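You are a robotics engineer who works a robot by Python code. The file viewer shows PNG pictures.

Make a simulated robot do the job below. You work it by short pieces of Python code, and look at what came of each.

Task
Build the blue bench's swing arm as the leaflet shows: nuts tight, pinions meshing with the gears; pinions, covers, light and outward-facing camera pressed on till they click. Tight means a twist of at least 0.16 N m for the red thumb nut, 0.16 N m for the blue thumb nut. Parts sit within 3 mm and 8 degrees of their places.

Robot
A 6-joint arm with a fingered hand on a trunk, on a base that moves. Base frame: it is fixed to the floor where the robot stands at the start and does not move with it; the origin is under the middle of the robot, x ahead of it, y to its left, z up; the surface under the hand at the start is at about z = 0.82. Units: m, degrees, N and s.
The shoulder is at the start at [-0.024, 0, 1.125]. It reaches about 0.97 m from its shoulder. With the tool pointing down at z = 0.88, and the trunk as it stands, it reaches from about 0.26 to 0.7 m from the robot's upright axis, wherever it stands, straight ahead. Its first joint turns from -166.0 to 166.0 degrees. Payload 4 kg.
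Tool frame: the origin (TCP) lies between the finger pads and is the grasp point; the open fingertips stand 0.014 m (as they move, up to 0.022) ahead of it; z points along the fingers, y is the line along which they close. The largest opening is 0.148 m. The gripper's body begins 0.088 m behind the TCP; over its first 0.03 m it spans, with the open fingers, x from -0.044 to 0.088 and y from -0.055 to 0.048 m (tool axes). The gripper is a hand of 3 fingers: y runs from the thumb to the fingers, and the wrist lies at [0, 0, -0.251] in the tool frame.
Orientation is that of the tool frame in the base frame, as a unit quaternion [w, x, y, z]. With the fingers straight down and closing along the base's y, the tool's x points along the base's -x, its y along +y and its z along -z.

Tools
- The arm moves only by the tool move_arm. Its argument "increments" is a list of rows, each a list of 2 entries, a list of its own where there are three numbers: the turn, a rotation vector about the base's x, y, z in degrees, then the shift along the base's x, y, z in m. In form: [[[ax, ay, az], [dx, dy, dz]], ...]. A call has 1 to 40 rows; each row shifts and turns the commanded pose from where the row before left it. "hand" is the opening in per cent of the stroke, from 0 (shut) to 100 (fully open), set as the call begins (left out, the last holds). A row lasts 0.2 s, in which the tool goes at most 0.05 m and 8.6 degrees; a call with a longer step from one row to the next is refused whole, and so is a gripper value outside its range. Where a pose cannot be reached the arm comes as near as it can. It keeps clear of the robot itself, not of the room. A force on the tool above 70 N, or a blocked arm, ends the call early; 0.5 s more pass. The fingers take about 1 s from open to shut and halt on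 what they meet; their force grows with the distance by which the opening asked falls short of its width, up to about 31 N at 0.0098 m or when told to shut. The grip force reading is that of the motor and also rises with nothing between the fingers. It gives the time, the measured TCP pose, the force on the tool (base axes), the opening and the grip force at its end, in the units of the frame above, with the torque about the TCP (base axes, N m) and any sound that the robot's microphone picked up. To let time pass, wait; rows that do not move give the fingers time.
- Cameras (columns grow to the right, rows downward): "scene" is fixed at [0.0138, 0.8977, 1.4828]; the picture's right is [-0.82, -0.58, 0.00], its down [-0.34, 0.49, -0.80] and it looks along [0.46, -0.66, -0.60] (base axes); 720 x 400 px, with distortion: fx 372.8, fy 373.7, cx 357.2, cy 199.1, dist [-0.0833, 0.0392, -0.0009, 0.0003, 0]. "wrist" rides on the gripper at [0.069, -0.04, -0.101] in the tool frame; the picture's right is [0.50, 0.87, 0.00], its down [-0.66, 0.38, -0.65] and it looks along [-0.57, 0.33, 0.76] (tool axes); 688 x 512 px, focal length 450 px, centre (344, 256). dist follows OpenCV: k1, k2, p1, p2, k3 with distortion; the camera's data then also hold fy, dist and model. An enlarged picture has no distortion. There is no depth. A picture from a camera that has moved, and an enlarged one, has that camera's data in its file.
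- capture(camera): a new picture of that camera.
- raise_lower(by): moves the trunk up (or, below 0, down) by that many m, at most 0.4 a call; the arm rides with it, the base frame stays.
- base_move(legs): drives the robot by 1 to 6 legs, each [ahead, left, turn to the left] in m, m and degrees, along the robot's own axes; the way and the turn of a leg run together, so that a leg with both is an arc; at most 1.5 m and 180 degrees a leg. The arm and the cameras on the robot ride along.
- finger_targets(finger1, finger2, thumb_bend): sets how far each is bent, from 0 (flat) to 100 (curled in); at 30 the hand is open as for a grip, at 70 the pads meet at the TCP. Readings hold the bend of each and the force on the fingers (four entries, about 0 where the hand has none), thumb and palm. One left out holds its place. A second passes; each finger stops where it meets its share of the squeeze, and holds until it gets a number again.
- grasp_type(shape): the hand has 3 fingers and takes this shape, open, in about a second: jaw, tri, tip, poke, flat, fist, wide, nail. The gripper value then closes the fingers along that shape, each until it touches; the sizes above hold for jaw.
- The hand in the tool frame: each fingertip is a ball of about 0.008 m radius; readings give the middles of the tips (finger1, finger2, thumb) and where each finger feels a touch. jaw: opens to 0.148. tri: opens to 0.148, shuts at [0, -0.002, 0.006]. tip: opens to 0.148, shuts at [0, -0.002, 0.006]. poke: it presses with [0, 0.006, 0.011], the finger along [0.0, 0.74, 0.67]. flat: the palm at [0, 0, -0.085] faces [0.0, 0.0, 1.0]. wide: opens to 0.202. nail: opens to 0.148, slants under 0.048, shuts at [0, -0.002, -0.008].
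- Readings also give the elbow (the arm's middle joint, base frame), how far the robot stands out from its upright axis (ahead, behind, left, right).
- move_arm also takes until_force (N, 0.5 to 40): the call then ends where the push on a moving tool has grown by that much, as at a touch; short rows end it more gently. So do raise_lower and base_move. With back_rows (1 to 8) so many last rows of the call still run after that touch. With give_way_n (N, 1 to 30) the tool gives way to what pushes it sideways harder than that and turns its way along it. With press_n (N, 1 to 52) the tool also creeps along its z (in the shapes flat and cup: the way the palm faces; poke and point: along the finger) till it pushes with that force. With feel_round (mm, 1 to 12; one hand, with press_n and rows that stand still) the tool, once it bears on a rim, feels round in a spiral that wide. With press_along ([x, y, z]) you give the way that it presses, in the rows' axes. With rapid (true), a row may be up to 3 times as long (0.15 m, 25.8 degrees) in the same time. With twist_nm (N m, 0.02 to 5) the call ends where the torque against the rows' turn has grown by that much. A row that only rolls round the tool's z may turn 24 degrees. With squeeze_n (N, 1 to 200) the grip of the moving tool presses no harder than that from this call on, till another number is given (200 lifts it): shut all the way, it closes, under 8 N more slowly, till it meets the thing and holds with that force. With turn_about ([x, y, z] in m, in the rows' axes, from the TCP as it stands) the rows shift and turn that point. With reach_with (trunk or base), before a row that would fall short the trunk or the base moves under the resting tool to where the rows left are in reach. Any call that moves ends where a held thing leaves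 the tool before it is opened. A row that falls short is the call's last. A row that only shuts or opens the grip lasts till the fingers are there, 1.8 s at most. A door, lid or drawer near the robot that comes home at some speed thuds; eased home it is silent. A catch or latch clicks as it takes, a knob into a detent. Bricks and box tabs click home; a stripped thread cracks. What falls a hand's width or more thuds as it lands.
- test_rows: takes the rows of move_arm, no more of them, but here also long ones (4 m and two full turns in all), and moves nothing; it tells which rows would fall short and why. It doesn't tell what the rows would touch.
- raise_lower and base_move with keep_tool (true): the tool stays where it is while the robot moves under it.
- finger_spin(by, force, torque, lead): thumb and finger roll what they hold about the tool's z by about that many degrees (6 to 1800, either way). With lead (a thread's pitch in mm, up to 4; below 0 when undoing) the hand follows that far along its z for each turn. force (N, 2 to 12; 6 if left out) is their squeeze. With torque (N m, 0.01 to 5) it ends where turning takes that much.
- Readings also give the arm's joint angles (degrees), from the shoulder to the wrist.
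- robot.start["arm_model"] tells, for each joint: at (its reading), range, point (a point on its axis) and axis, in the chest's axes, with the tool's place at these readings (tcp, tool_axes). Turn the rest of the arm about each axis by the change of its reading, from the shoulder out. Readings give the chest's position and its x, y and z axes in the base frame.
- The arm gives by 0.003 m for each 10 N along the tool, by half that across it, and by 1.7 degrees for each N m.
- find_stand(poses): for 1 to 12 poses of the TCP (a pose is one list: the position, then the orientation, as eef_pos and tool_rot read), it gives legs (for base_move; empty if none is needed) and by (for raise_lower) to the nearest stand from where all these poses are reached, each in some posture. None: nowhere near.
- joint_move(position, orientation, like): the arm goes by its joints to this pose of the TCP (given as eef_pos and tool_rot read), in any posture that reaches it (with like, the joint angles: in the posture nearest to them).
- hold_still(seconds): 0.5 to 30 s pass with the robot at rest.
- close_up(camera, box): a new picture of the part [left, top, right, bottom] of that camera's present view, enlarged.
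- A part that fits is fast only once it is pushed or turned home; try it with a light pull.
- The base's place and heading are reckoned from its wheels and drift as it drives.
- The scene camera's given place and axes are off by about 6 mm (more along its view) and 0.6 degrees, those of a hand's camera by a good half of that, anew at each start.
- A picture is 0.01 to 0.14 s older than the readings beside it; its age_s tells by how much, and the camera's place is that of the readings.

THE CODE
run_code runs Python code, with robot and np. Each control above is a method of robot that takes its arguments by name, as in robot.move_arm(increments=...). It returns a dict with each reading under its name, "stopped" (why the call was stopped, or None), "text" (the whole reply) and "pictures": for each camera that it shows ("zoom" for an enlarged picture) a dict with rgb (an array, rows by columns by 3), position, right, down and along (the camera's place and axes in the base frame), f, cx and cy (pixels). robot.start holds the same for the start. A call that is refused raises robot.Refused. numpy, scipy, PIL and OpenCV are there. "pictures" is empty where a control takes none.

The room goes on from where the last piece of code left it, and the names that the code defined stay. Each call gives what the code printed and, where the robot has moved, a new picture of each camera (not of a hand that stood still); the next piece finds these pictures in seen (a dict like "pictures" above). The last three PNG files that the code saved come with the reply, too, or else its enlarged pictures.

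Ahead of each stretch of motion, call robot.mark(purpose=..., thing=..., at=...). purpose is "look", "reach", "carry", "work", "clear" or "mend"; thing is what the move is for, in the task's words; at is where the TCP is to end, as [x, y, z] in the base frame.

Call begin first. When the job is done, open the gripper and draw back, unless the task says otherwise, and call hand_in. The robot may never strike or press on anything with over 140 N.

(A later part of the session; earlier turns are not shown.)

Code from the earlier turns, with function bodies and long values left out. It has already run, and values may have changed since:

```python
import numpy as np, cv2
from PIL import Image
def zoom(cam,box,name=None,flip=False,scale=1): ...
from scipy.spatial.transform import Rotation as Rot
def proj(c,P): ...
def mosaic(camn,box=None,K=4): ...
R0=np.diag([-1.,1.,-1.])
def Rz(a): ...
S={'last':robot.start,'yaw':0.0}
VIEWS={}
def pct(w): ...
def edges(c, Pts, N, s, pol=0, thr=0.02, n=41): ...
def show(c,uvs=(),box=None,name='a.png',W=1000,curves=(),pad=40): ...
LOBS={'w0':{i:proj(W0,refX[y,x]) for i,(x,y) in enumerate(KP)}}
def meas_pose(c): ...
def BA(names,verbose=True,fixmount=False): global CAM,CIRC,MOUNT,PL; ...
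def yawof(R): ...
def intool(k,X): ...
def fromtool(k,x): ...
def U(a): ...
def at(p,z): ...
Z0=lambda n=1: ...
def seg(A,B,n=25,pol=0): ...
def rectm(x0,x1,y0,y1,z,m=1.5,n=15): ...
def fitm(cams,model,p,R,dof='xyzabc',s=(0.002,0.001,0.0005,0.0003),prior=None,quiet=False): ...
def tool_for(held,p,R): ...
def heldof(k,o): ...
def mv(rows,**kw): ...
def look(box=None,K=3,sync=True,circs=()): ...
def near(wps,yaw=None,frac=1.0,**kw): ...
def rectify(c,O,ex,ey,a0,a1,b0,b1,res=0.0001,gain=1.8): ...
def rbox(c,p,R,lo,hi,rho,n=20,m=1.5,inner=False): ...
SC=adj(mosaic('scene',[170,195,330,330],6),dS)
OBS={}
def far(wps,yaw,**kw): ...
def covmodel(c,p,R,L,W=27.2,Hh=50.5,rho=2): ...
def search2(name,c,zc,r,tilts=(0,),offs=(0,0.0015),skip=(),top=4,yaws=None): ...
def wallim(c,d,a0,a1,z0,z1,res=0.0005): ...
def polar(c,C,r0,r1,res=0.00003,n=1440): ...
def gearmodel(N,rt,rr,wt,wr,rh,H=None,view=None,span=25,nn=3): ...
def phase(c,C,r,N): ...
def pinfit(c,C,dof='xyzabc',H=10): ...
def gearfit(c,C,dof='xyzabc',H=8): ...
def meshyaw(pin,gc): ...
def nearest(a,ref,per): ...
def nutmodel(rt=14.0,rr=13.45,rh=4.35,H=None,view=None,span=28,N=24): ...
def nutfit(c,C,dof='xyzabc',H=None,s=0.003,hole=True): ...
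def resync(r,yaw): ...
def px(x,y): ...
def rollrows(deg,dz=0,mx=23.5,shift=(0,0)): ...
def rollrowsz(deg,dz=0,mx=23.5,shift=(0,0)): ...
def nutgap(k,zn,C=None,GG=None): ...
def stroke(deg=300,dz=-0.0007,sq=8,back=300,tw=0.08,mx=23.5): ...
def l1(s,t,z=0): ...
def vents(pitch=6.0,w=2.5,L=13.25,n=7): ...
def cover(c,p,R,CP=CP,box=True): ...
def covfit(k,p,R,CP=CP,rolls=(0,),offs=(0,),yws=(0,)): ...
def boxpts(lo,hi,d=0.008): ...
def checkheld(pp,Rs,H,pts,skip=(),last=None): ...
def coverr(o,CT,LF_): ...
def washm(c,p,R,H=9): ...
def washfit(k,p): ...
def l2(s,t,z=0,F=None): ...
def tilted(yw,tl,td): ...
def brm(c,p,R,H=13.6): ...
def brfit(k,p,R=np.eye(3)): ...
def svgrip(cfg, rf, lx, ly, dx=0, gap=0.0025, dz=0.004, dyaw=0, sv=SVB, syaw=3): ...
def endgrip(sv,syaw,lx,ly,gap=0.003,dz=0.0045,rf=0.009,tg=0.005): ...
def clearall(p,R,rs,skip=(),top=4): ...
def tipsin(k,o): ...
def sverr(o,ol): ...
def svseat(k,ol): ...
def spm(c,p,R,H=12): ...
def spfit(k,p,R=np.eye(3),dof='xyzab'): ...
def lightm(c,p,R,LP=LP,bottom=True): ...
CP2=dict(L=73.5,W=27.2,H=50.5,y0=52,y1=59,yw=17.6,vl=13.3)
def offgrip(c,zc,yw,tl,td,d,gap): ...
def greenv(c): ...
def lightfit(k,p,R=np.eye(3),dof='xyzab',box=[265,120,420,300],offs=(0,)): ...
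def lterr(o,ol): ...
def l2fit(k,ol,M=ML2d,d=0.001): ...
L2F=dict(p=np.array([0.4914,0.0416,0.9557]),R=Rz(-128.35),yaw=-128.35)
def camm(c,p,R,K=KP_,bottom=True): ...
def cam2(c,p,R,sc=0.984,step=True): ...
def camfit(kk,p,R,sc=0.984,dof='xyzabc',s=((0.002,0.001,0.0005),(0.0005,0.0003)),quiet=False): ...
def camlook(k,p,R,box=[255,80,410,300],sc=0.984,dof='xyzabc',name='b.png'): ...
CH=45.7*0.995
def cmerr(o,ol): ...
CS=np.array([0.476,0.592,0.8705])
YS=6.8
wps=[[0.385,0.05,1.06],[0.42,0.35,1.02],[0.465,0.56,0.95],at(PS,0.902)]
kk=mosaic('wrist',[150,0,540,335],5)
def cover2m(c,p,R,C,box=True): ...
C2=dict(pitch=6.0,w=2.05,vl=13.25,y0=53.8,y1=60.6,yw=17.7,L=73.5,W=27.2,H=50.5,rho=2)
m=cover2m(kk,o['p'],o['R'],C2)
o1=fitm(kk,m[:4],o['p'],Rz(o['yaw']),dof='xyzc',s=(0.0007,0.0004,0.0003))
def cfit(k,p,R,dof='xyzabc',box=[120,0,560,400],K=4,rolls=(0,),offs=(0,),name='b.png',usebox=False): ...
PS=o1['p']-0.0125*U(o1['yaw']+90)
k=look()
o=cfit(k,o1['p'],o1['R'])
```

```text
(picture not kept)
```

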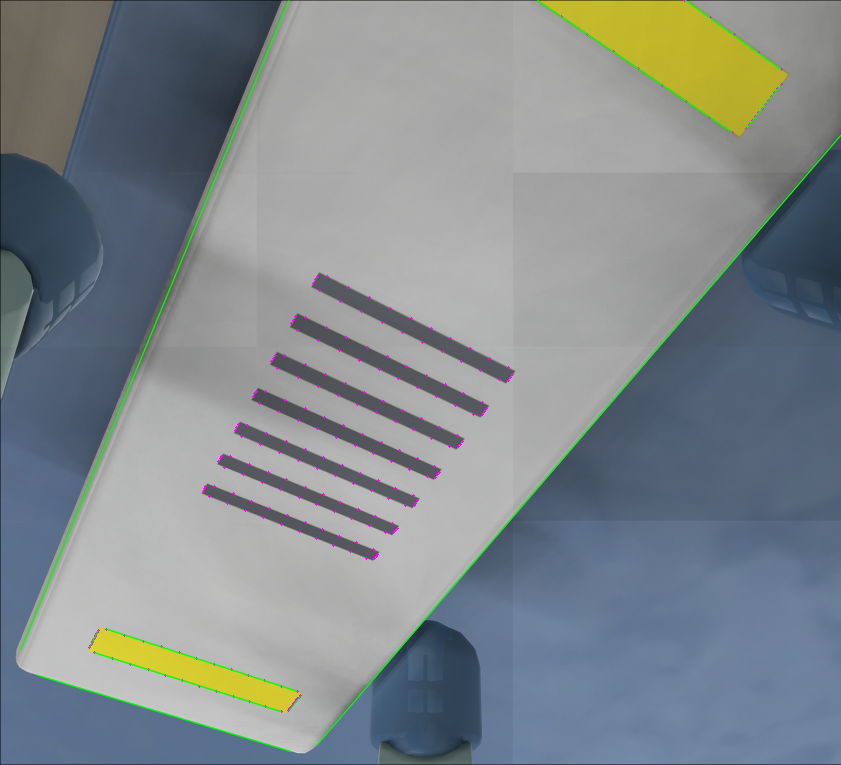

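```python
r=mv([[[0,0,0],[0.0006,0,-0.0015]]]+Z0(6),hand=pct(0.062),squeeze_n=16);print(r['fingertips'],r.get('touch'))
k=look()
o=cfit(k,o['p'],o['R'],rolls=(-2,0,2),offs=(-1.5,0,1.5));T=tipsin(k,o)
print('touch in part',np.round([o['R'].T@(fromtool(k,t)-o['p'])*1e3 for t in r['touch'] if t],1))
```

```text
t 556.9 F [-0.2, 0.0, 0.2] M [0.01, -0.01, -0.01] op 0.0676 g 16.1 ff [10.4, 10.7, 21.0, 0.0] q [-45, 40, 97, -9, 38, 136] ['mean force: [0.04, 0.02, 0.28]']
  aim [0.476  0.5798 0.8634] -173.15 | meas [0.4777 0.5797 0.8623] d mm [ 1.7 -0.1 -1.1] yaw -173.23 tilt [ 0.27 -0.17]
[[0.0286, 0.0207, 0.0054], [-0.0314, 0.0195, 0.0053], [0.0003, -0.0463, 0.0055]] [[0.0289, 0.0134, 0.0054], [-0.0306, 0.0141, 0.0053], [-0.0001, -0.0418, 0.0059]]
locate w178 leaf 0 shift [0. 0. 0.] [0. 0. 0.] rms 0.00 TCP [0.47765 0.57973 0.86229] tilt [ 0.27 -0.17] yaw -173.23
  actual-command mm [ 0.8  0.3 -0.2]
fit p [0.47668 0.59384 0.86992] yaw 7.04 zaxis deg [-0.03  0.86] inl 255 / 278 rms 0.026 sd [0.06 0.04 0.1  2.53 1.2  0.89]
  in tool [  0.72 -14.1   -7.68] axis in tool [ 0.31 -0.66] [(70, 0.0), (70, -0.01), (21, 0.02), (21, -0.02), (12, 0.01), (0, None), (8, 0.03), (5, -0.04), (12, 0.09), (12, -0.03), (12, 0.02), (12, -0.0)]
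  tips in part [[27.8, -34.8, -13.3], [-32.2, -33.3, -13.5], [-0.2, 32.4, -12.8]]
touch in part [[ 28.1 -27.5 -13.2]
 [-31.4 -27.9 -13.5]
 [ -0.6  27.9 -13.3]]
at 557 s; pictures: scene, wrist, t.png, b.png
```

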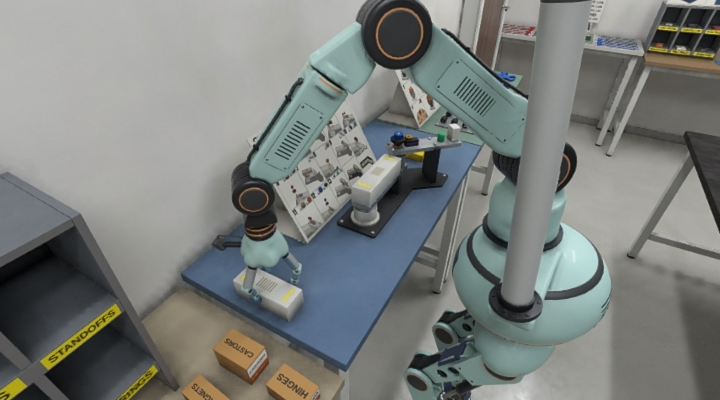

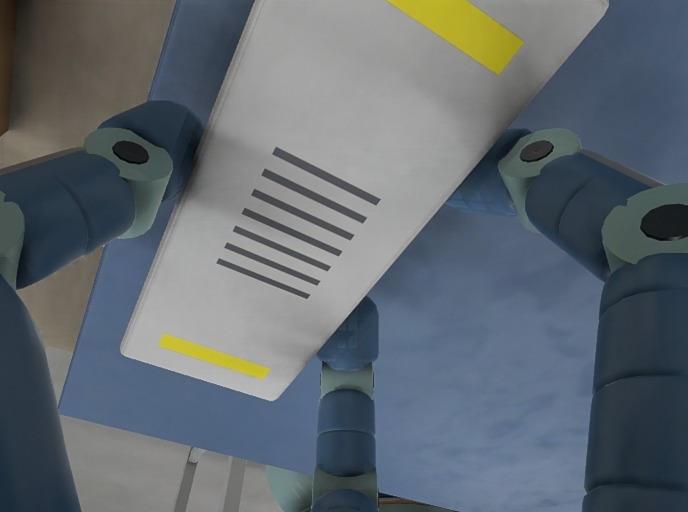

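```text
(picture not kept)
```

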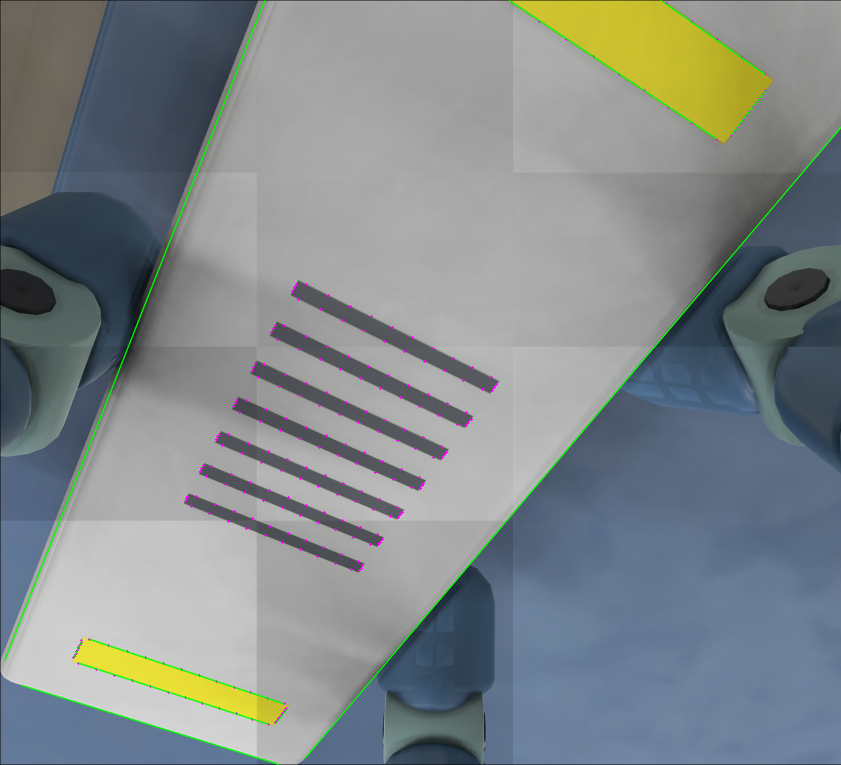

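```python
HS=heldof(k,o)
RCV=Rz(L2F['yaw']+180)
ph,Rh=tool_for(HS,l2(43.8,0,50.5+53,L2F),RCV)
yw_=yawof(Rh);print(ph,yw_,np.degrees(Rh[:2,2]))
p0=S['tc']
wps=[p0+[0,0,0.07],[0.455,0.42,1.03],[0.445,0.16,1.075],ph+[0,0.01,0.018],ph]
pp,Rs=far(wps,yw_,Rt=Rh,rs=[0.038,0.038,0.047],skip=('cover2',),test=True,rad=0.07,yw=(0.2,0.9),tw=(0.2,0.8))
CPTS=boxpts([-0.0735,-0.0278,-0.0505],[0.0735,0.0278,0])
checkheld(pp,Rs,HS,CPTS,skip=('cover2',))
print(pp.round(3).tolist())
ps_,Rs_=tool_for(HS,l2(43.8,0,50.5,L2F),RCV)
print(clearall(ps_,Rs_,[0.056]*3,skip=('cover2',),top=5))
```

```text
[ 0.47474064 -0.00202435  1.05135425] -128.62187233882904 [-0.31904789  0.65730493]
  path clearance ((0.0423, 'nut2', 'f0'), 22) of 22 rows; end (0.0423, 'nut2', 'f0')
22 every row is in reach
fingertips at the last pose, as now bent (base frame): [[0.509, 0.008, 1.046], [0.471, -0.039, 1.046], [0.439, 0.027, 1.046]]
  held clearance [(0.0082, 'post2', 22), (0.0102, 'nut2', 22), (0.0234, 'pin2', 22), (0.0245, 'gear2', 22), (0.0262, 'sv2shaft', 22)] of 22
[[0.477, 0.58, 0.862], [0.477, 0.58, 0.866], [0.477, 0.579, 0.877], [0.477, 0.577, 0.896], [0.475, 0.568, 0.92], [0.473, 0.548, 0.947], [0.468, 0.516, 0.971], [0.463, 0.481, 0.993], [0.459, 0.445, 1.012], [0.456, 0.407, 1.028], [0.453, 0.368, 1.039], [0.451, 0.328, 1.046], [0.45, 0.287, 1.053], [0.448, 0.247, 1.06], [0.447, 0.206, 1.067], [0.449, 0.165, 1.071], [0.453, 0.124, 1.073], [0.46, 0.085, 1.072], [0.466, 0.052, 1.07], [0.471, 0.026, 1.067], [0.474, 0.009, 1.061], [0.475, -0.0, 1.055], [0.475, -0.002, 1.051]]
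[(12.4, 'gear2', 'f0'), (19.4, 'nut2', 'f0'), (25.5, 'pin2', 'f2'), (26.7, 'post2', 'f0'), (27.5, 'sp2', 'f0')]
at 557 s; pictures: scene, wrist
```

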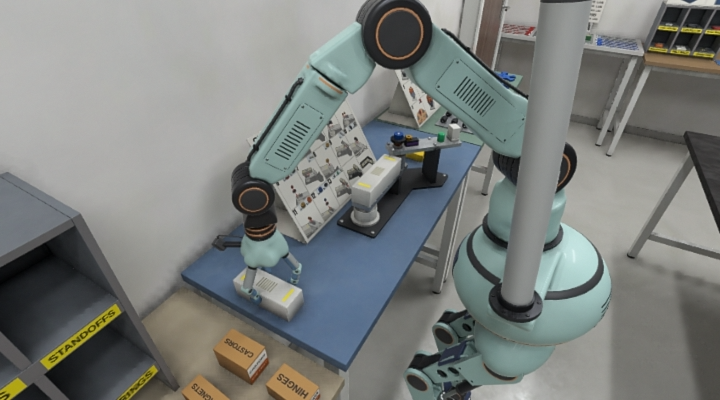

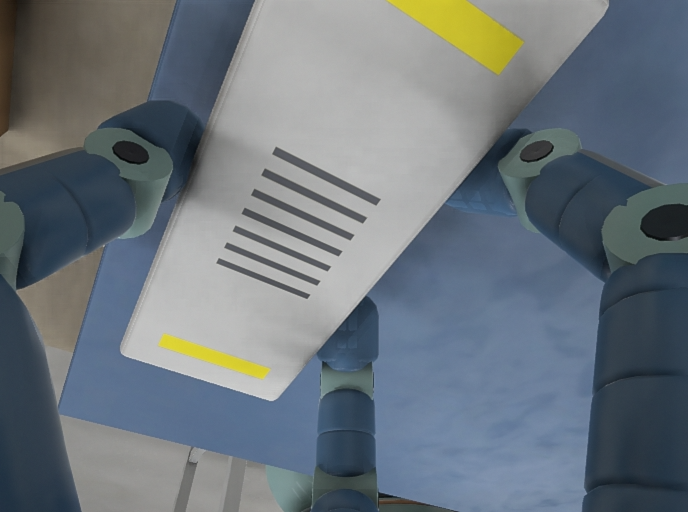

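```python
z=zoom('scene',[375,112,465,172],'a.png',scale=1.3)
robot.mark(purpose='carry',thing='short cover',at=[float(x) for x in ps_])
r=far(wps,yw_,Rt=Rh,rs=[0.038,0.038,0.047],skip=('cover2',),rad=0.07,yw=(0.2,0.9),tw=(0.2,0.8),step=0.036)
OBS.pop('cover2')
k=look()
o=cfit(k,fromtool(k,HS['p']),k['TR']@HS['R'],rolls=(-2,0,2));T=tipsin(k,o)
def cverr(o,F):
    sg=np.sign(o['R'][:,0]@F['R'][:,0]);e=[F['R'].T@(o['p']+o['R']@np.array([sg*s,0,-50.5])*1e-3-l2(43.8+s,0,0,F))*1e3 for s in (-67,0,67)]
    print('  cover bottom error hub/mid/far (s,t,z)',np.round(e,2).tolist(),'yaw',round((o['yaw']-F['yaw']+90)%180-90,2),'tilt',np.degrees(F['R'].T@o['R'][:,2])[:2].round(2))
cverr(o,L2F)
```

```text
path clearance ((0.0423, 'nut2', 'f0'), 26) of 26 rows; end (0.0423, 'nut2', 'f0')
t 562.5 F [0.7, 0.5, -0.7] M [-0.02, 0.01, 0.0] op 0.0685 g 16.0 ff [10.7, 10.8, 21.4, 0.0] q [31, 8, 112, 5, 54, 5] []
  aim [ 0.4747 -0.002   1.0514] -128.71 | meas [ 0.4755 -0.0035  1.0524] d mm [ 0.8 -1.5  1. ] yaw -128.42 tilt [-0.54  0.57]
locate w179 leaf 0 shift [0. 0. 0.] [0. 0. 0.] rms 0.00 TCP [ 0.47553 -0.00355  1.05238] tilt [-0.54  0.57] yaw -128.42
  actual-command mm [ 0.8 -1.5  1. ]
fit p [0.46393 0.00736 1.06002] yaw 52.37 zaxis deg [-0.15  0.34] inl 254 / 278 rms 0.026 sd [0.03 0.06 0.09 2.07 2.59 0.86]
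  in tool [  1.35 -15.96  -7.41] axis in tool [ 0.28 -1.1 ] [(70, 0.01), (70, -0.01), (21, 0.02), (21, -0.04), (12, 0.01), (0, None), (8, 0.01), (4, -0.05), (12, 0.05), (12, -0.02), (12, 0.04), (12, -0.02)]
  tips in part [[28.6, -34.4, -12.2], [-32.0, -33.3, -12.8], [-0.8, 32.4, -13.1]]
  cover bottom error hub/mid/far (s,t,z) [[0.26, -0.85, 53.61], [0.25, -0.01, 53.82], [0.25, 0.84, 54.03]] yaw 0.72 tilt [-0.17 -0.33]
at 563 s; pictures: scene, wrist, a.png, t.png, b.png
```

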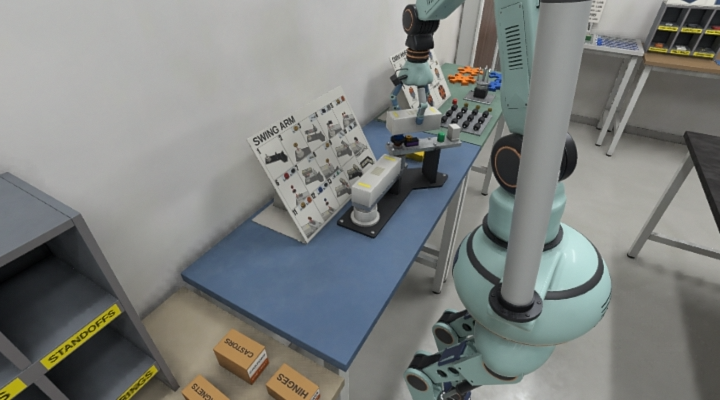

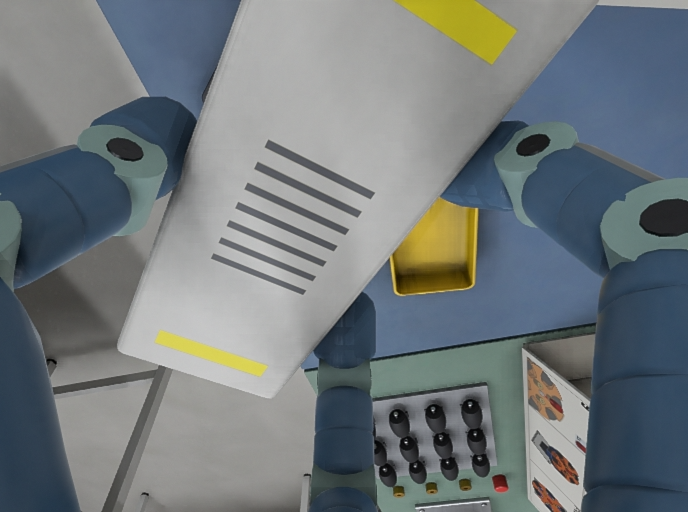

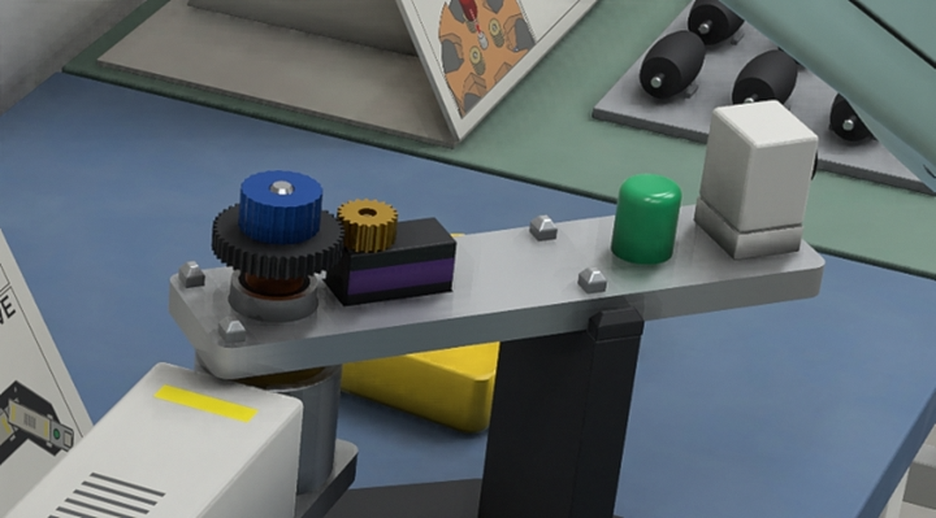

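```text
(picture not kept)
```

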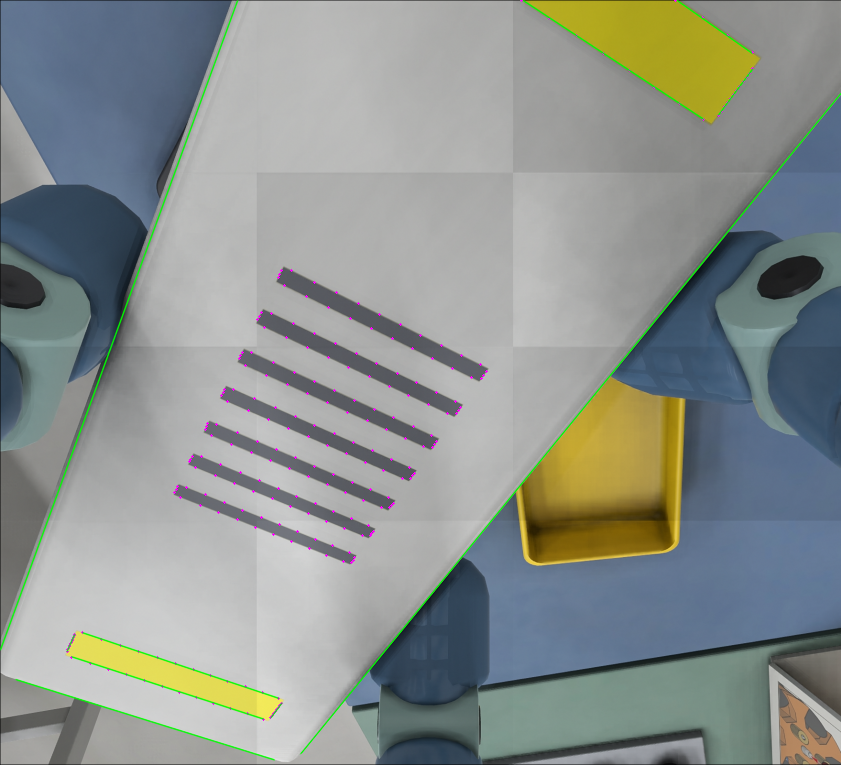

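```python
kS1=k;oS1=o;HS=heldof(k,o)
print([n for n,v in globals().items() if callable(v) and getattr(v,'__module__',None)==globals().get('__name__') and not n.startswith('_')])
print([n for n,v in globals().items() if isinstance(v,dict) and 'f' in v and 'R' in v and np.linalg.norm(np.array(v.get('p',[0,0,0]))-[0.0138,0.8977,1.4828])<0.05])
for n in list(CAM)[-45:]:
    try:
        c=VIEWS[n];tp,tR=meas_pose(c);kq=CAM[n]
        if n in LOBS: print(n,len(LOBS[n]),tp.round(3),round(np.degrees(np.arctan2((tR@R0.T)[1,0],(tR@R0.T)[0,0]))),((kq['Tp']-tp)*1e3).round(2))
    except Exception as e: print(n,e)
sc_=mosaic('scene',[372,98,470,166],6);Image.fromarray(sc_['rgb']).save('a.png');print(sc_['f'],sc_['rgb'].shape)
```

```text
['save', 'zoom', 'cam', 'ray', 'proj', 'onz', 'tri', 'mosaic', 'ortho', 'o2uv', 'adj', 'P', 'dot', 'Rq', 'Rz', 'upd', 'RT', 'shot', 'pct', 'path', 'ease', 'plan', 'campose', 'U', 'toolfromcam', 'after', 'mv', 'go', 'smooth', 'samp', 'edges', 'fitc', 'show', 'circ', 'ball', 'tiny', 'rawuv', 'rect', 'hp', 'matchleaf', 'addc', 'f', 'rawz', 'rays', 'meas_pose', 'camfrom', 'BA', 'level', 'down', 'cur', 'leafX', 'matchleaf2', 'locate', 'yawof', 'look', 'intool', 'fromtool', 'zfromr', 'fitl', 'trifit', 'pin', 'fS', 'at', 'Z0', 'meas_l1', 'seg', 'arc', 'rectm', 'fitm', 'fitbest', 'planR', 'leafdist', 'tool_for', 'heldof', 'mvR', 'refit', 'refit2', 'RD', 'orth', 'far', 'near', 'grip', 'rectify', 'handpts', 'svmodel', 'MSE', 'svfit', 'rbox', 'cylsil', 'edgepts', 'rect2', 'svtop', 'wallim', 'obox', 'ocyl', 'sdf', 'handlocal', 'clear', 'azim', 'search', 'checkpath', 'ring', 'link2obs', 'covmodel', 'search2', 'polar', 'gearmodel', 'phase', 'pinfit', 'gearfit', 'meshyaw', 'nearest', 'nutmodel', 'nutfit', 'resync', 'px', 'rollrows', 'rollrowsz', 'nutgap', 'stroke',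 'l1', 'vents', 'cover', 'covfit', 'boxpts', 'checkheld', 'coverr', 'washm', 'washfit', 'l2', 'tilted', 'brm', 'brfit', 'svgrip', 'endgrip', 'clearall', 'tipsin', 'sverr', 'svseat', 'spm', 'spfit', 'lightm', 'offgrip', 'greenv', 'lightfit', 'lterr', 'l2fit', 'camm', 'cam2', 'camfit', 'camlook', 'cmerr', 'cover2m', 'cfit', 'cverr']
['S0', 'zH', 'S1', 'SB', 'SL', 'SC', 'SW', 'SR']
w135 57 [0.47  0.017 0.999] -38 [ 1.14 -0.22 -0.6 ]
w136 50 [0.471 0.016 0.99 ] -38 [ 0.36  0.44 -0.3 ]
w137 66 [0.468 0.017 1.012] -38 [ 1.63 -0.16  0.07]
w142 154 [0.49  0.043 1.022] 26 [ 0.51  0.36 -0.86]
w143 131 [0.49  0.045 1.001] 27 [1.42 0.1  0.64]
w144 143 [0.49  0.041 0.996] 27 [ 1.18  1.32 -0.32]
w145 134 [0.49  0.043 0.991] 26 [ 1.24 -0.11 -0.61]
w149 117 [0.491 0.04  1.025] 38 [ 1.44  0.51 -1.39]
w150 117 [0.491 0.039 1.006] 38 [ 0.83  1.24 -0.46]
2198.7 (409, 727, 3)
at 563 s; pictures: a.png
```

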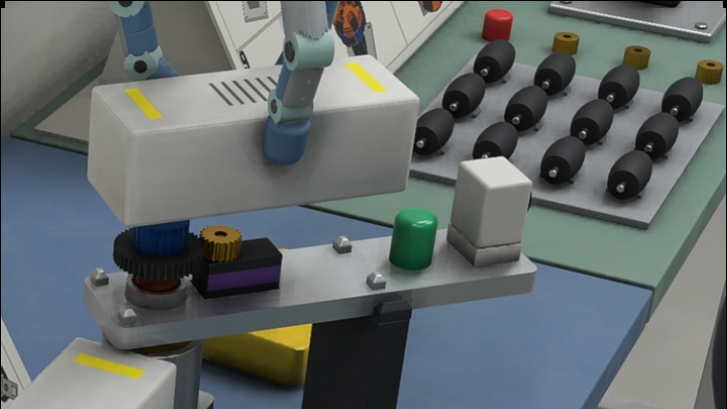

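```python
print('SC',SC['p'],SC['R'].round(4),'given',sc_['p'],sc_['R'].round(4))
def shiftm(m,d): return [(x[0]+np.array(d)*1e-3,x[1]) for x in m]
def linkscene(c,p,R,far=True):
    m=[seg([-15,-28,0],[100,-28,0],40),seg([130,-28,0],[190,-28,0],25),seg([-15,-28,-12],[100,-28,-12],40),seg([130,-28,-12],[190,-28,-12],25)]
    if far: m+=[seg([80,28,0],[135,28,0],25)]
    pl=p+R@[0.140,0,0.0265];m+=shiftm(lightm(c,pl,R),[140,0,26.5])
    pc=p+R@[0.181,0,CH*1e-3];m+=shiftm(cam2(c,pc,R,0.995),[181,0,CH])
    return m
def scenefit(sc_,F=L2F,far=True,R0_=None):
    c=dict(sc_)
    best=None
    if R0_ is None:
        base=dict(c);base['p']=SC['p'];base['R']=SC['R']
    else: base=dict(c);base['p'],base['R']=R0_
    for a in (-2,0,2):
        for b in (-2,0,2):
            p=F['p']+(base['R'][0]*a+base['R'][1]*b)*1e-3
            o=fitm(base,linkscene(base,p,F['R'],far),p,F['R'],dof='xy',s=(0.003,0.002,0.001),quiet=True)
            if best is None or len(o['uv'])>len(best['uv']):best=o
    o=fitm(base,linkscene(base,best['p'],best['R'],far),best['p'],best['R'],dof='xyc',s=(0.0012,0.001));print(o['res'])
    return base,o
base,osc=scenefit(sc_)
print('shift',(osc['p']-L2F['p'])*1e3)
pc=oS1['p']+(osc['p']-L2F['p'])
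mc=cover2m(base,pc,oS1['R'],C2)[4:]
oc=fitm(base,mc,pc,oS1['R'],dof='xyc',s=(0.003,0.002,0.001));print(oc['res'])
cverr(oc,osc)
im=show(base,[osc['uv'],oc['uv']],curves=osc['curves']+oc['curves'],name='a.png',W=1400,pad=20)
```

```text
SC [0.0085717  0.90532783 1.48719439] [[-0.8039 -0.5947  0.0081]
 [-0.3584  0.4735 -0.8046]
 [ 0.4746 -0.6498 -0.5938]] given [0.0138 0.8977 1.4828] [[-0.8164 -0.5775  0.    ]
 [-0.3447  0.4874 -0.8023]
 [ 0.4633 -0.655  -0.597 ]]
fit p [0.49156 0.04217 0.95729] yaw -127.45 zaxis deg [0. 0.] inl 213 / 435 rms 0.081 sd [0.07 0.05 0.55]
{0: (20, 0.14), 1: (25, -0.03), 2: (30, -0.03), 3: (25, 0.03), 4: (8, 0.15), 5: (0, 0.3), 6: (17, -0.09), 7: (24, 0.15), 8: (0, 0.33), 9: (19, 0.09), 10: (6, 0.19), 11: (12, -0.15), 12: (6, 0.3), 13: (3, 0.05), 14: (2, -0.35), 15: (0, -0.27), 16: (16, 0.05)}
shift [0.16077279 0.56600987 1.59298175]
fit p [0.46551 0.00835 1.06161] yaw 52.82 zaxis deg [-0.15  0.34] inl 70 / 246 rms 0.085 sd [0.07 0.08 1.67]
{0: (6, 0.14), 1: (3, -0.32), 2: (1, -0.42), 3: (6, -0.15), 4: (4, 0.16), 5: (4, -0.18), 6: (8, -0.07), 7: (1, 0.21), 8: (2, 0.27), 9: (21, -0.05), 10: (10, 0.18), 11: (1, -0.67), 12: (3, -0.77), 13: (0, 0.88)}
  cover bottom error hub/mid/far (s,t,z) [[-0.95, -0.14, 53.61], [-0.95, 0.17, 53.82], [-0.96, 0.49, 54.03]] yaw 0.27 tilt [-0.18 -0.32]
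at 563 s; pictures: a.png
```

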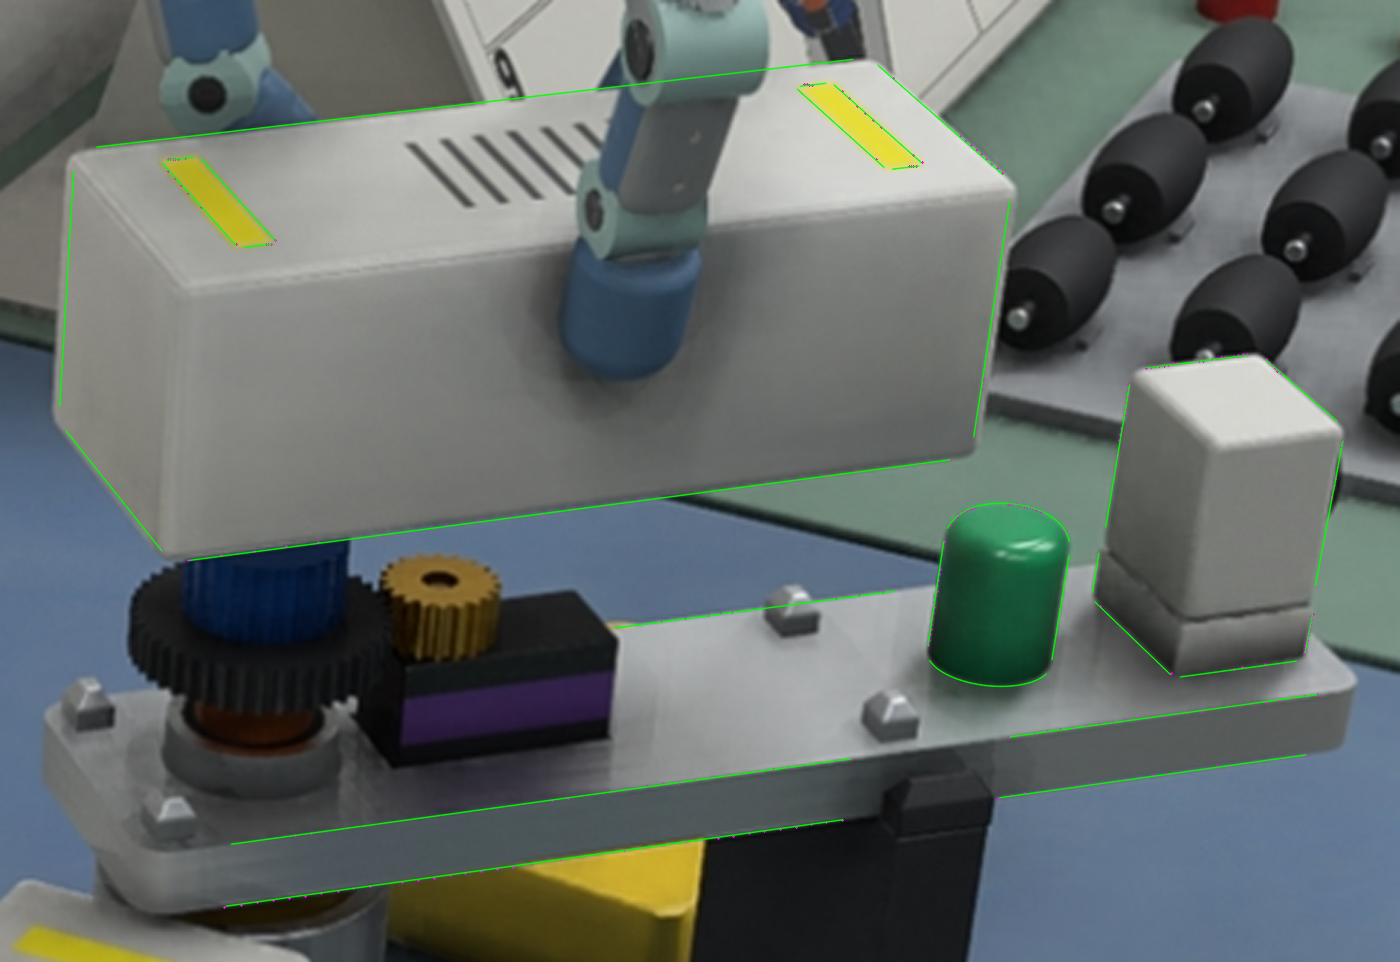

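```python
LR=dict(p=np.array([0.4914,0.0405,0.9560]),yaw=-128.25,R=Rz(-128.25))
RCV=Rz(LR['yaw']+180)
pt,Rt=tool_for(HS,l2(43.8,0,50.5+10.5,LR),RCV);print((pt-k['Tp'])*1e3)
r=near([pt+[0,0,0.03],pt],Rt=Rt,step=0.006,rad=0.005,yw=(0,0.4),tw=(0,0.4),until_force=3)
print(r['stopped'])
k=look()
o=cfit(k,fromtool(k,HS['p']),k['TR']@HS['R']);cverr(o,LR)
sc_=mosaic('scene',[372,98,470,166],6);Image.fromarray(cv2.resize(sc_['rgb'],None,fx=1.8,fy=1.8,interpolation=cv2.INTER_CUBIC)).save('a.png')
```

```text
[  0.21374161  -1.33172594 -43.11043362]
t 564.9 F [0.9, 0.1, -1.6] M [-0.02, -0.03, -0.04] op 0.0685 g 16.1 ff [10.5, 10.9, 21.5, 0.1] q [31, 12, 115, 6, 48, 5] []
  aim [ 0.4757 -0.0049  1.0093] -129.04 | meas [ 0.4764 -0.0029  1.0083] d mm [ 0.6  2.  -1. ] yaw -129.09 tilt [-0.33  1.29]
None
locate w180 leaf 0 shift [0. 0. 0.] [0. 0. 0.] rms 0.00 TCP [ 0.47639 -0.00288  1.00831] tilt [-0.33  1.29] yaw -129.09
  actual-command mm [ 1.2  0.9 -0.2]
fit p [0.46489 0.00806 1.01605] yaw 51.70 zaxis deg [-0.36 -0.37] inl 254 / 278 rms 0.026 sd [0.03 0.06 0.09 2.08 2.56 0.83]
  in tool [  1.36 -15.97  -7.42] axis in tool [ 0.28 -1.12] [(70, 0.01), (70, -0.01), (21, 0.02), (21, -0.04), (12, 0.01), (0, None), (8, 0.01), (4, -0.05), (12, 0.05), (12, -0.02), (12, 0.04), (12, -0.02)]
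  cover bottom error hub/mid/far (s,t,z) [[-2.37, -0.62, 10.15], [-2.37, -0.69, 9.55], [-2.37, -0.75, 8.95]] yaw -0.05 tilt [ 0.51 -0.05]
at 565 s; pictures: scene, wrist, t.png, b.png, a.png
```

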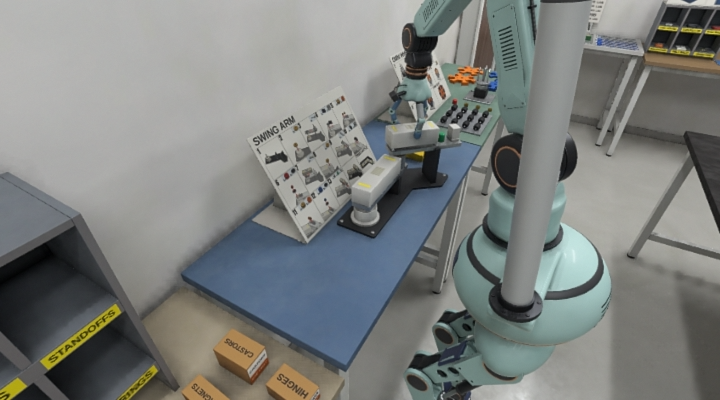

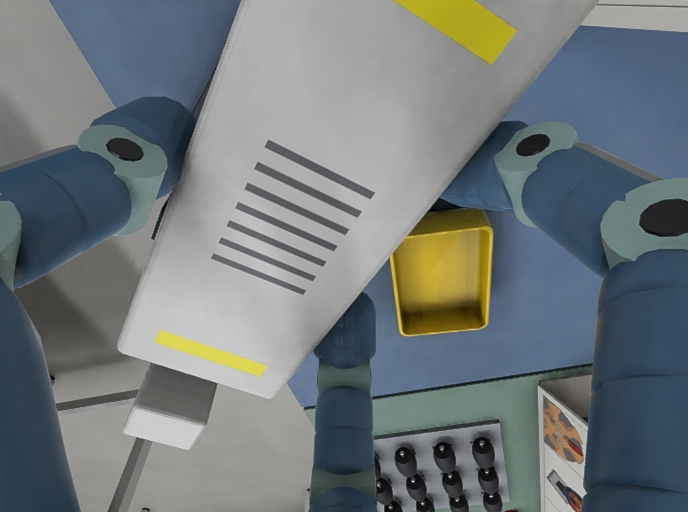

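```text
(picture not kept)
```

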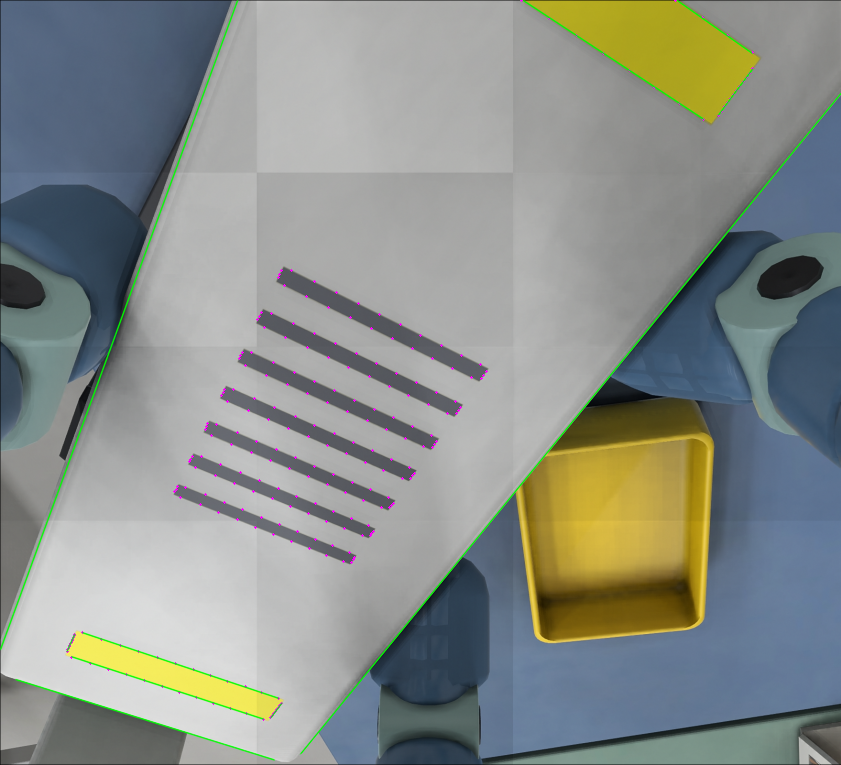

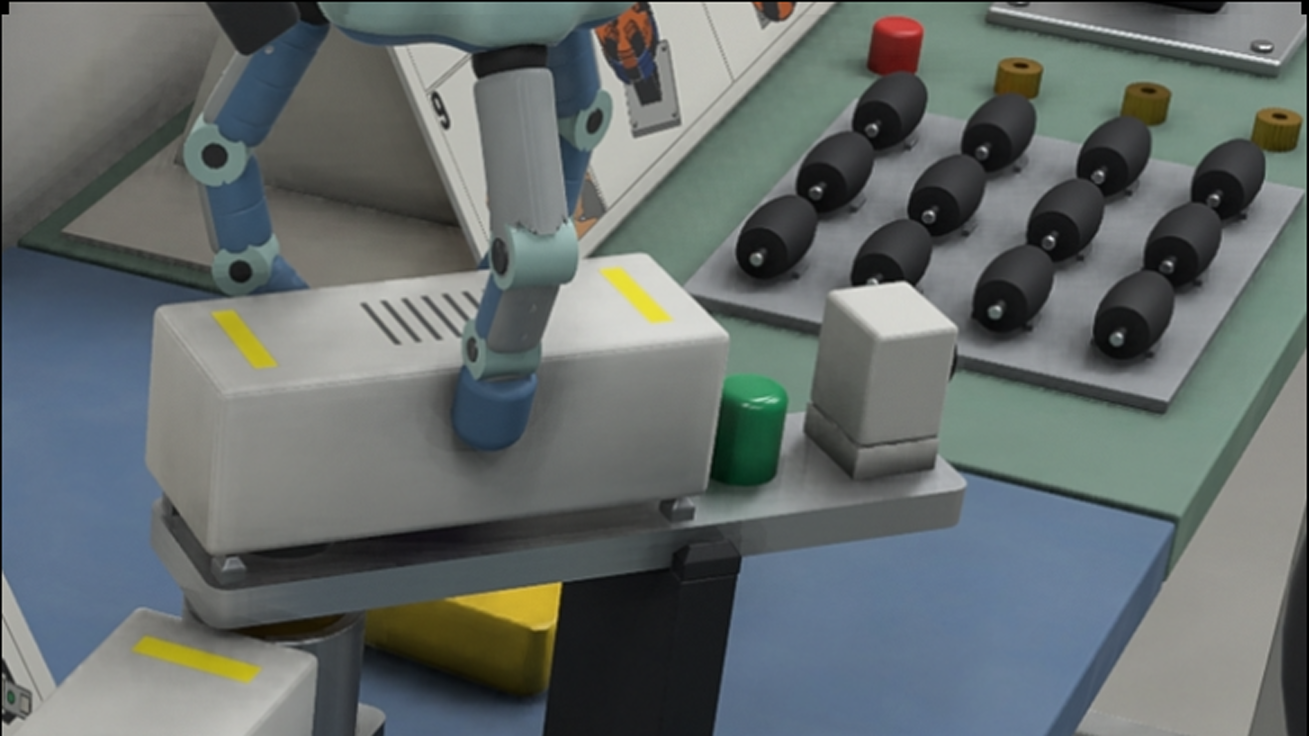

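```python
kS2=k;oS2=o;HS=heldof(k,o)
def viacam(k,F=LR,name='b.png'):
    kk=mosaic('wrist',[110,345,230,460],6);kk.update(p=k['p'],R=k['R'],Tp=k['Tp'],TR=k['TR'])
    pc=l2(181,0,CH,F);a,b=13*.995,16*.995
    def mod(p): return [x for x in rbox(kk,p,F['R'],[-a,-b,-22],[a,b,0],1.5,n=24,m=1.5,inner=True) if x[0][:,2].max()>-0.015]
    best=None
    for ds in (-2,0,2):
        for dt in (-1,0,1):
            p=pc+F['R']@[ds*1e-3,dt*1e-3,0];o=fitm(kk,mod(p),p,F['R'],dof='xy',s=(0.001,0.0005,0.0003),quiet=True)
            if best is None or len(o['uv'])>len(best['uv']):best=o
    o=fitm(kk,mod(best['p']),best['p'],F['R'],dof='xy',s=(0.0005,0.0003));print(o['res'],'offset of camera part (s,t)',(F['R'].T@(o['p']-pc)*1e3).round(2))
    o2=fitm(kk,mod(best['p']),best['p'],F['R'],dof='xyzc',s=(0.0005,0.0003));print(o2['res'],(F['R'].T@(o2['p']-pc)*1e3).round(2))
    show(kk,[o['uv']],curves=o['curves'],name=name,W=700);return o
ov=viacam(k)
def scenecheck(sc_,o,name='a.png'):
    base=dict(sc_);base['p']=SC['p'];base['R']=SC['R']
    def lm(p,R):
        m=[seg([130,-28,0],[190,-28,0],25),seg([-15,-28,-12],[100,-28,-12],40),seg([130,-28,-12],[190,-28,-12],25)]
        m+=shiftm(lightm(base,p+R@[0.140,0,0.0265],R),[140,0,26.5])+shiftm(cam2(base,p+R@[0.181,0,CH*1e-3],R,0.995),[181,0,CH]);return m
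    ol_=fitm(base,lm(osc['p'],osc['R']),osc['p'],osc['R'],dof='xyc',s=(0.0012,0.001))
    D=ol_['R']@LR['R'].T;pc=ol_['p']+D@(o['p']-LR['p']);Rc=D@o['R']
    oc=fitm(base,cover2m(base,pc,Rc,dict(C2,L=73.3,W=27.6))[4:],pc,Rc,dof='xyc',s=(0.002,0.0012,0.001));print(oc['res']);cverr(oc,ol_)
    show(base,[ol_['uv'],oc['uv']],curves=ol_['curves']+oc['curves'],name=name,W=1300,pad=20);return oc,ol_
oc,ol_=scenecheck(sc_,o)
```

```text
fit p [ 0.37987 -0.10104  1.00147] yaw -128.25 zaxis deg [0. 0.] inl 94 / 168 rms 0.081 sd [0.04 0.07]
{0: (2, -0.21), 1: (10, -0.17), 2: (10, -0.05), 3: (24, -0.0), 4: (0, -0.25), 5: (24, 0.01), 6: (24, 0.13)} offset of camera part (s,t) [-0.8   0.04  0.  ]
fit p [ 0.38073 -0.09975  1.00224] yaw -127.16 zaxis deg [0. 0.] inl 108 / 168 rms 0.054 sd [0.19 0.28 0.18 2.65]
{0: (14, -0.13), 1: (0, -0.27), 2: (14, -0.12), 3: (24, 0.02), 4: (10, 0.01), 5: (24, 0.01), 6: (22, 0.02)} [-2.35 -0.08  0.77]
fit p [0.49144 0.04239 0.95729] yaw -127.39 zaxis deg [0. 0.] inl 170 / 370 rms 0.082 sd [0.1  0.07 0.75]
fit p [0.46614 0.00915 1.01734] yaw 52.21 zaxis deg [-0.36 -0.37] inl 115 / 246 rms 0.081 sd [0.06 0.06 1.44]
{0: (1, 0.4), 1: (9, -0.01), 2: (1, -0.33), 3: (11, 0.01), 4: (5, 0.2), 5: (10, -0.1), 6: (9, 0.11), 7: (1, 0.38), 8: (2, 0.61), 9: (13, -0.07), 10: (21, 0.08), 11: (18, -0.04), 12: (0, -0.82), 13: (14, 0.14)}
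  cover bottom error hub/mid/far (s,t,z) [[-2.48, 0.61, 10.15], [-2.48, 0.14, 9.55], [-2.48, -0.34, 8.95]] yaw -0.4 tilt [ 0.51 -0.06]
at 565 s; pictures: b.png, a.png
```

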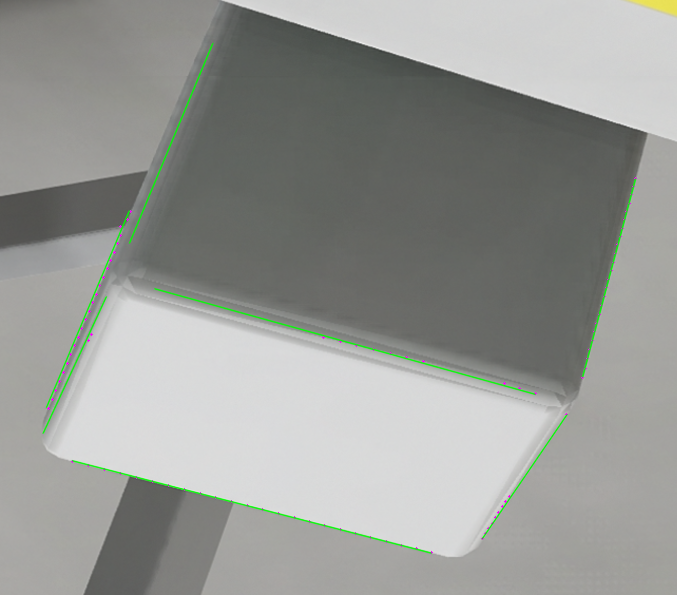

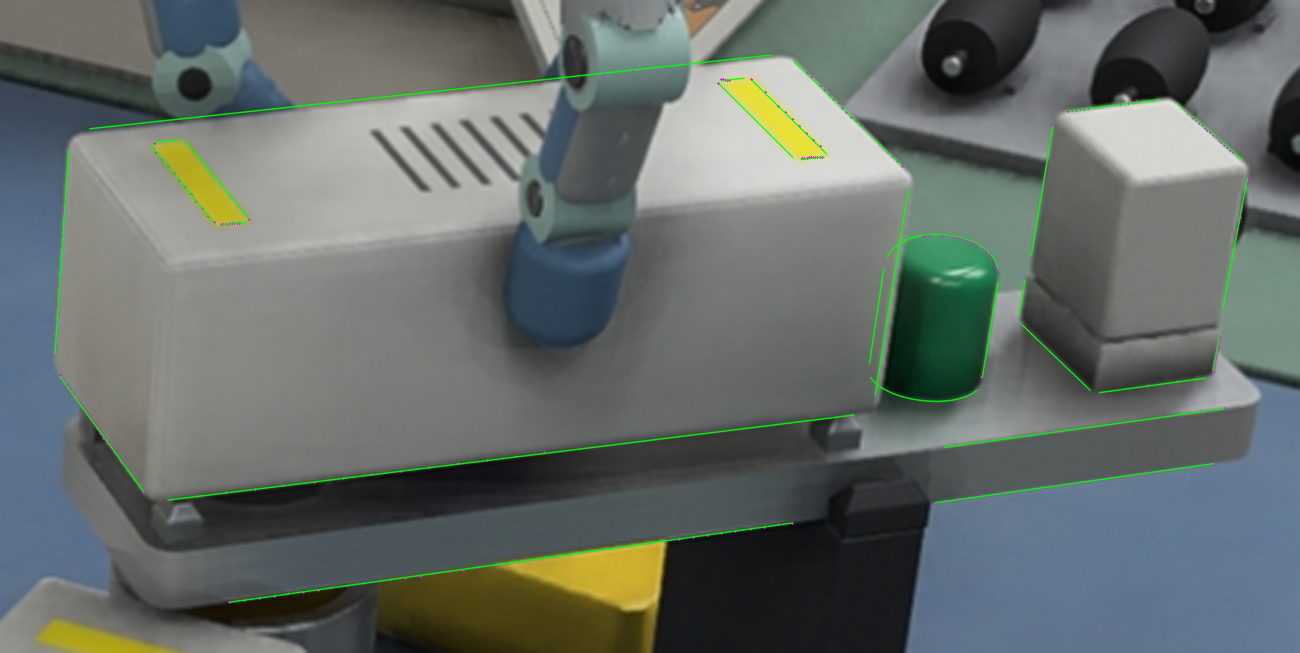

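```python
d=LR['R']@np.array([0.0013,0.0003,-0.0012]);w=-LR['R'][:,1]*0.33
rows=[[[float(x) for x in w/2],[float(x) for x in d/2]] for _ in range(2)]
r=mv(rows,until_force=3);print(r['stopped'])
k=look()
o=cfit(k,fromtool(k,HS['p']),k['TR']@HS['R'],name=None);cverr(o,LR)
ov=viacam(k,name=None)
sc_=mosaic('scene',[372,98,470,166],6);oc,ol_=scenecheck(sc_,o)
```

```text
t 565.5 F [-0.4, -0.5, -0.7] M [0.03, -0.02, -0.01] op 0.0685 g 16.1 ff [10.6, 10.9, 21.6, 0.0] q [31, 12, 115, 6, 48, 5] []
  aim [ 0.4758 -0.0041  1.0071] -129.09 | meas [ 0.4759 -0.0042  1.0062] d mm [ 0.  -0.1 -0.9] yaw -128.95 tilt [-0.8   0.93]
None
locate w181 leaf 0 shift [0. 0. 0.] [0. 0. 0.] rms 0.00 TCP [ 0.47586 -0.00418  1.00622] tilt [-0.8   0.93] yaw -128.95
  actual-command mm [ 0.9  0.6 -1.1]
fit p [0.4644  0.00678 1.01397] yaw 51.84 zaxis deg [ 0.11 -0.  ] inl 254 / 278 rms 0.026 sd [0.03 0.06 0.09 2.08 2.57 0.85]
  in tool [  1.35 -15.97  -7.41] axis in tool [ 0.29 -1.12] [(70, 0.01), (70, -0.01), (21, 0.02), (21, -0.04), (12, 0.01), (0, None), (8, 0.01), (4, -0.05), (12, 0.05), (12, -0.02), (12, 0.04), (12, -0.02)]
  cover bottom error hub/mid/far (s,t,z) [[-0.55, -0.52, 7.4], [-0.55, -0.41, 7.47], [-0.55, -0.3, 7.55]] yaw 0.09 tilt [-0.07  0.09]
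fit p [ 0.38005 -0.10156  1.00147] yaw -128.25 zaxis deg [0. 0.] inl 83 / 168 rms 0.064 sd [0.09 0.14]
{0: (15, 0.11), 1: (0, -0.26), 2: (14, 0.04), 3: (0, -0.17), 4: (6, 0.2), 5: (24, -0.01), 6: (24, -0.0)} offset of camera part (s,t) [-0.5  0.5  0. ]
fit p [ 0.37936 -0.10263  1.00062] yaw -128.82 zaxis deg [0. 0.] inl 104 / 168 rms 0.060 sd [0.17 0.26 0.18 2.42]
{0: (13, 0.03), 1: (8, -0.19), 2: (12, -0.07), 3: (0, None), 4: (24, -0.01), 5: (24, 0.01), 6: (23, -0.0)} [ 0.77  0.63 -0.85]
fit p [0.4915  0.0424  0.95729] yaw -127.40 zaxis deg [0. 0.] inl 188 / 370 rms 0.087 sd [0.1  0.08 0.8 ]
fit p [0.46577 0.00649 1.01527] yaw 52.02 zaxis deg [ 0.11 -0.  ] inl 102 / 246 rms 0.082 sd [0.06 0.06 1.39]
{0: (2, 0.32), 1: (10, -0.07), 2: (1, -0.27), 3: (11, 0.1), 4: (3, 0.18), 5: (7, -0.12), 6: (8, 0.12), 7: (1, 0.42), 8: (3, 0.56), 9: (14, -0.05), 10: (25, 0.05), 11: (17, -0.12), 12: (0, -0.77), 13: (0, 0.3)}
  cover bottom error hub/mid/far (s,t,z) [[0.42, 1.97, 7.4], [0.41, 1.28, 7.47], [0.41, 0.6, 7.55]] yaw -0.58 tilt [-0.06  0.09]
at 566 s; pictures: scene, wrist, t.png, a.png
```

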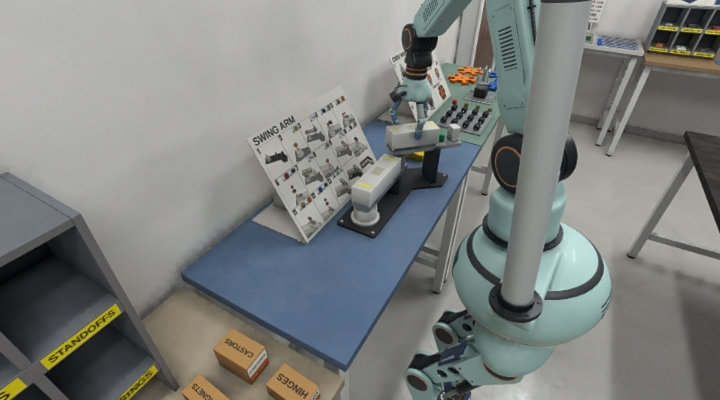

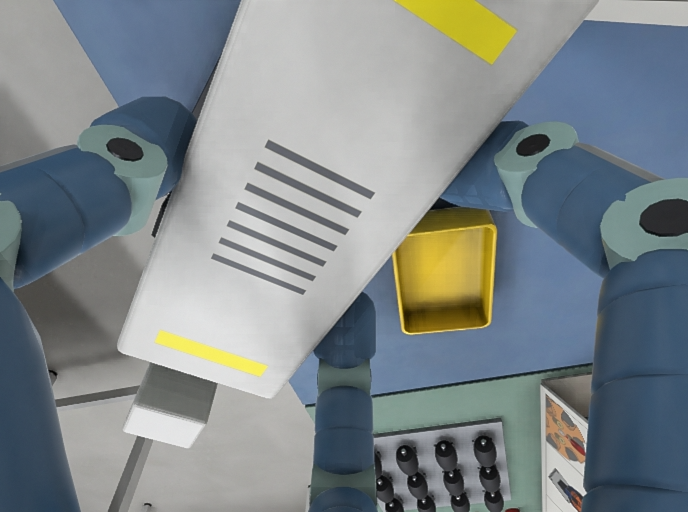

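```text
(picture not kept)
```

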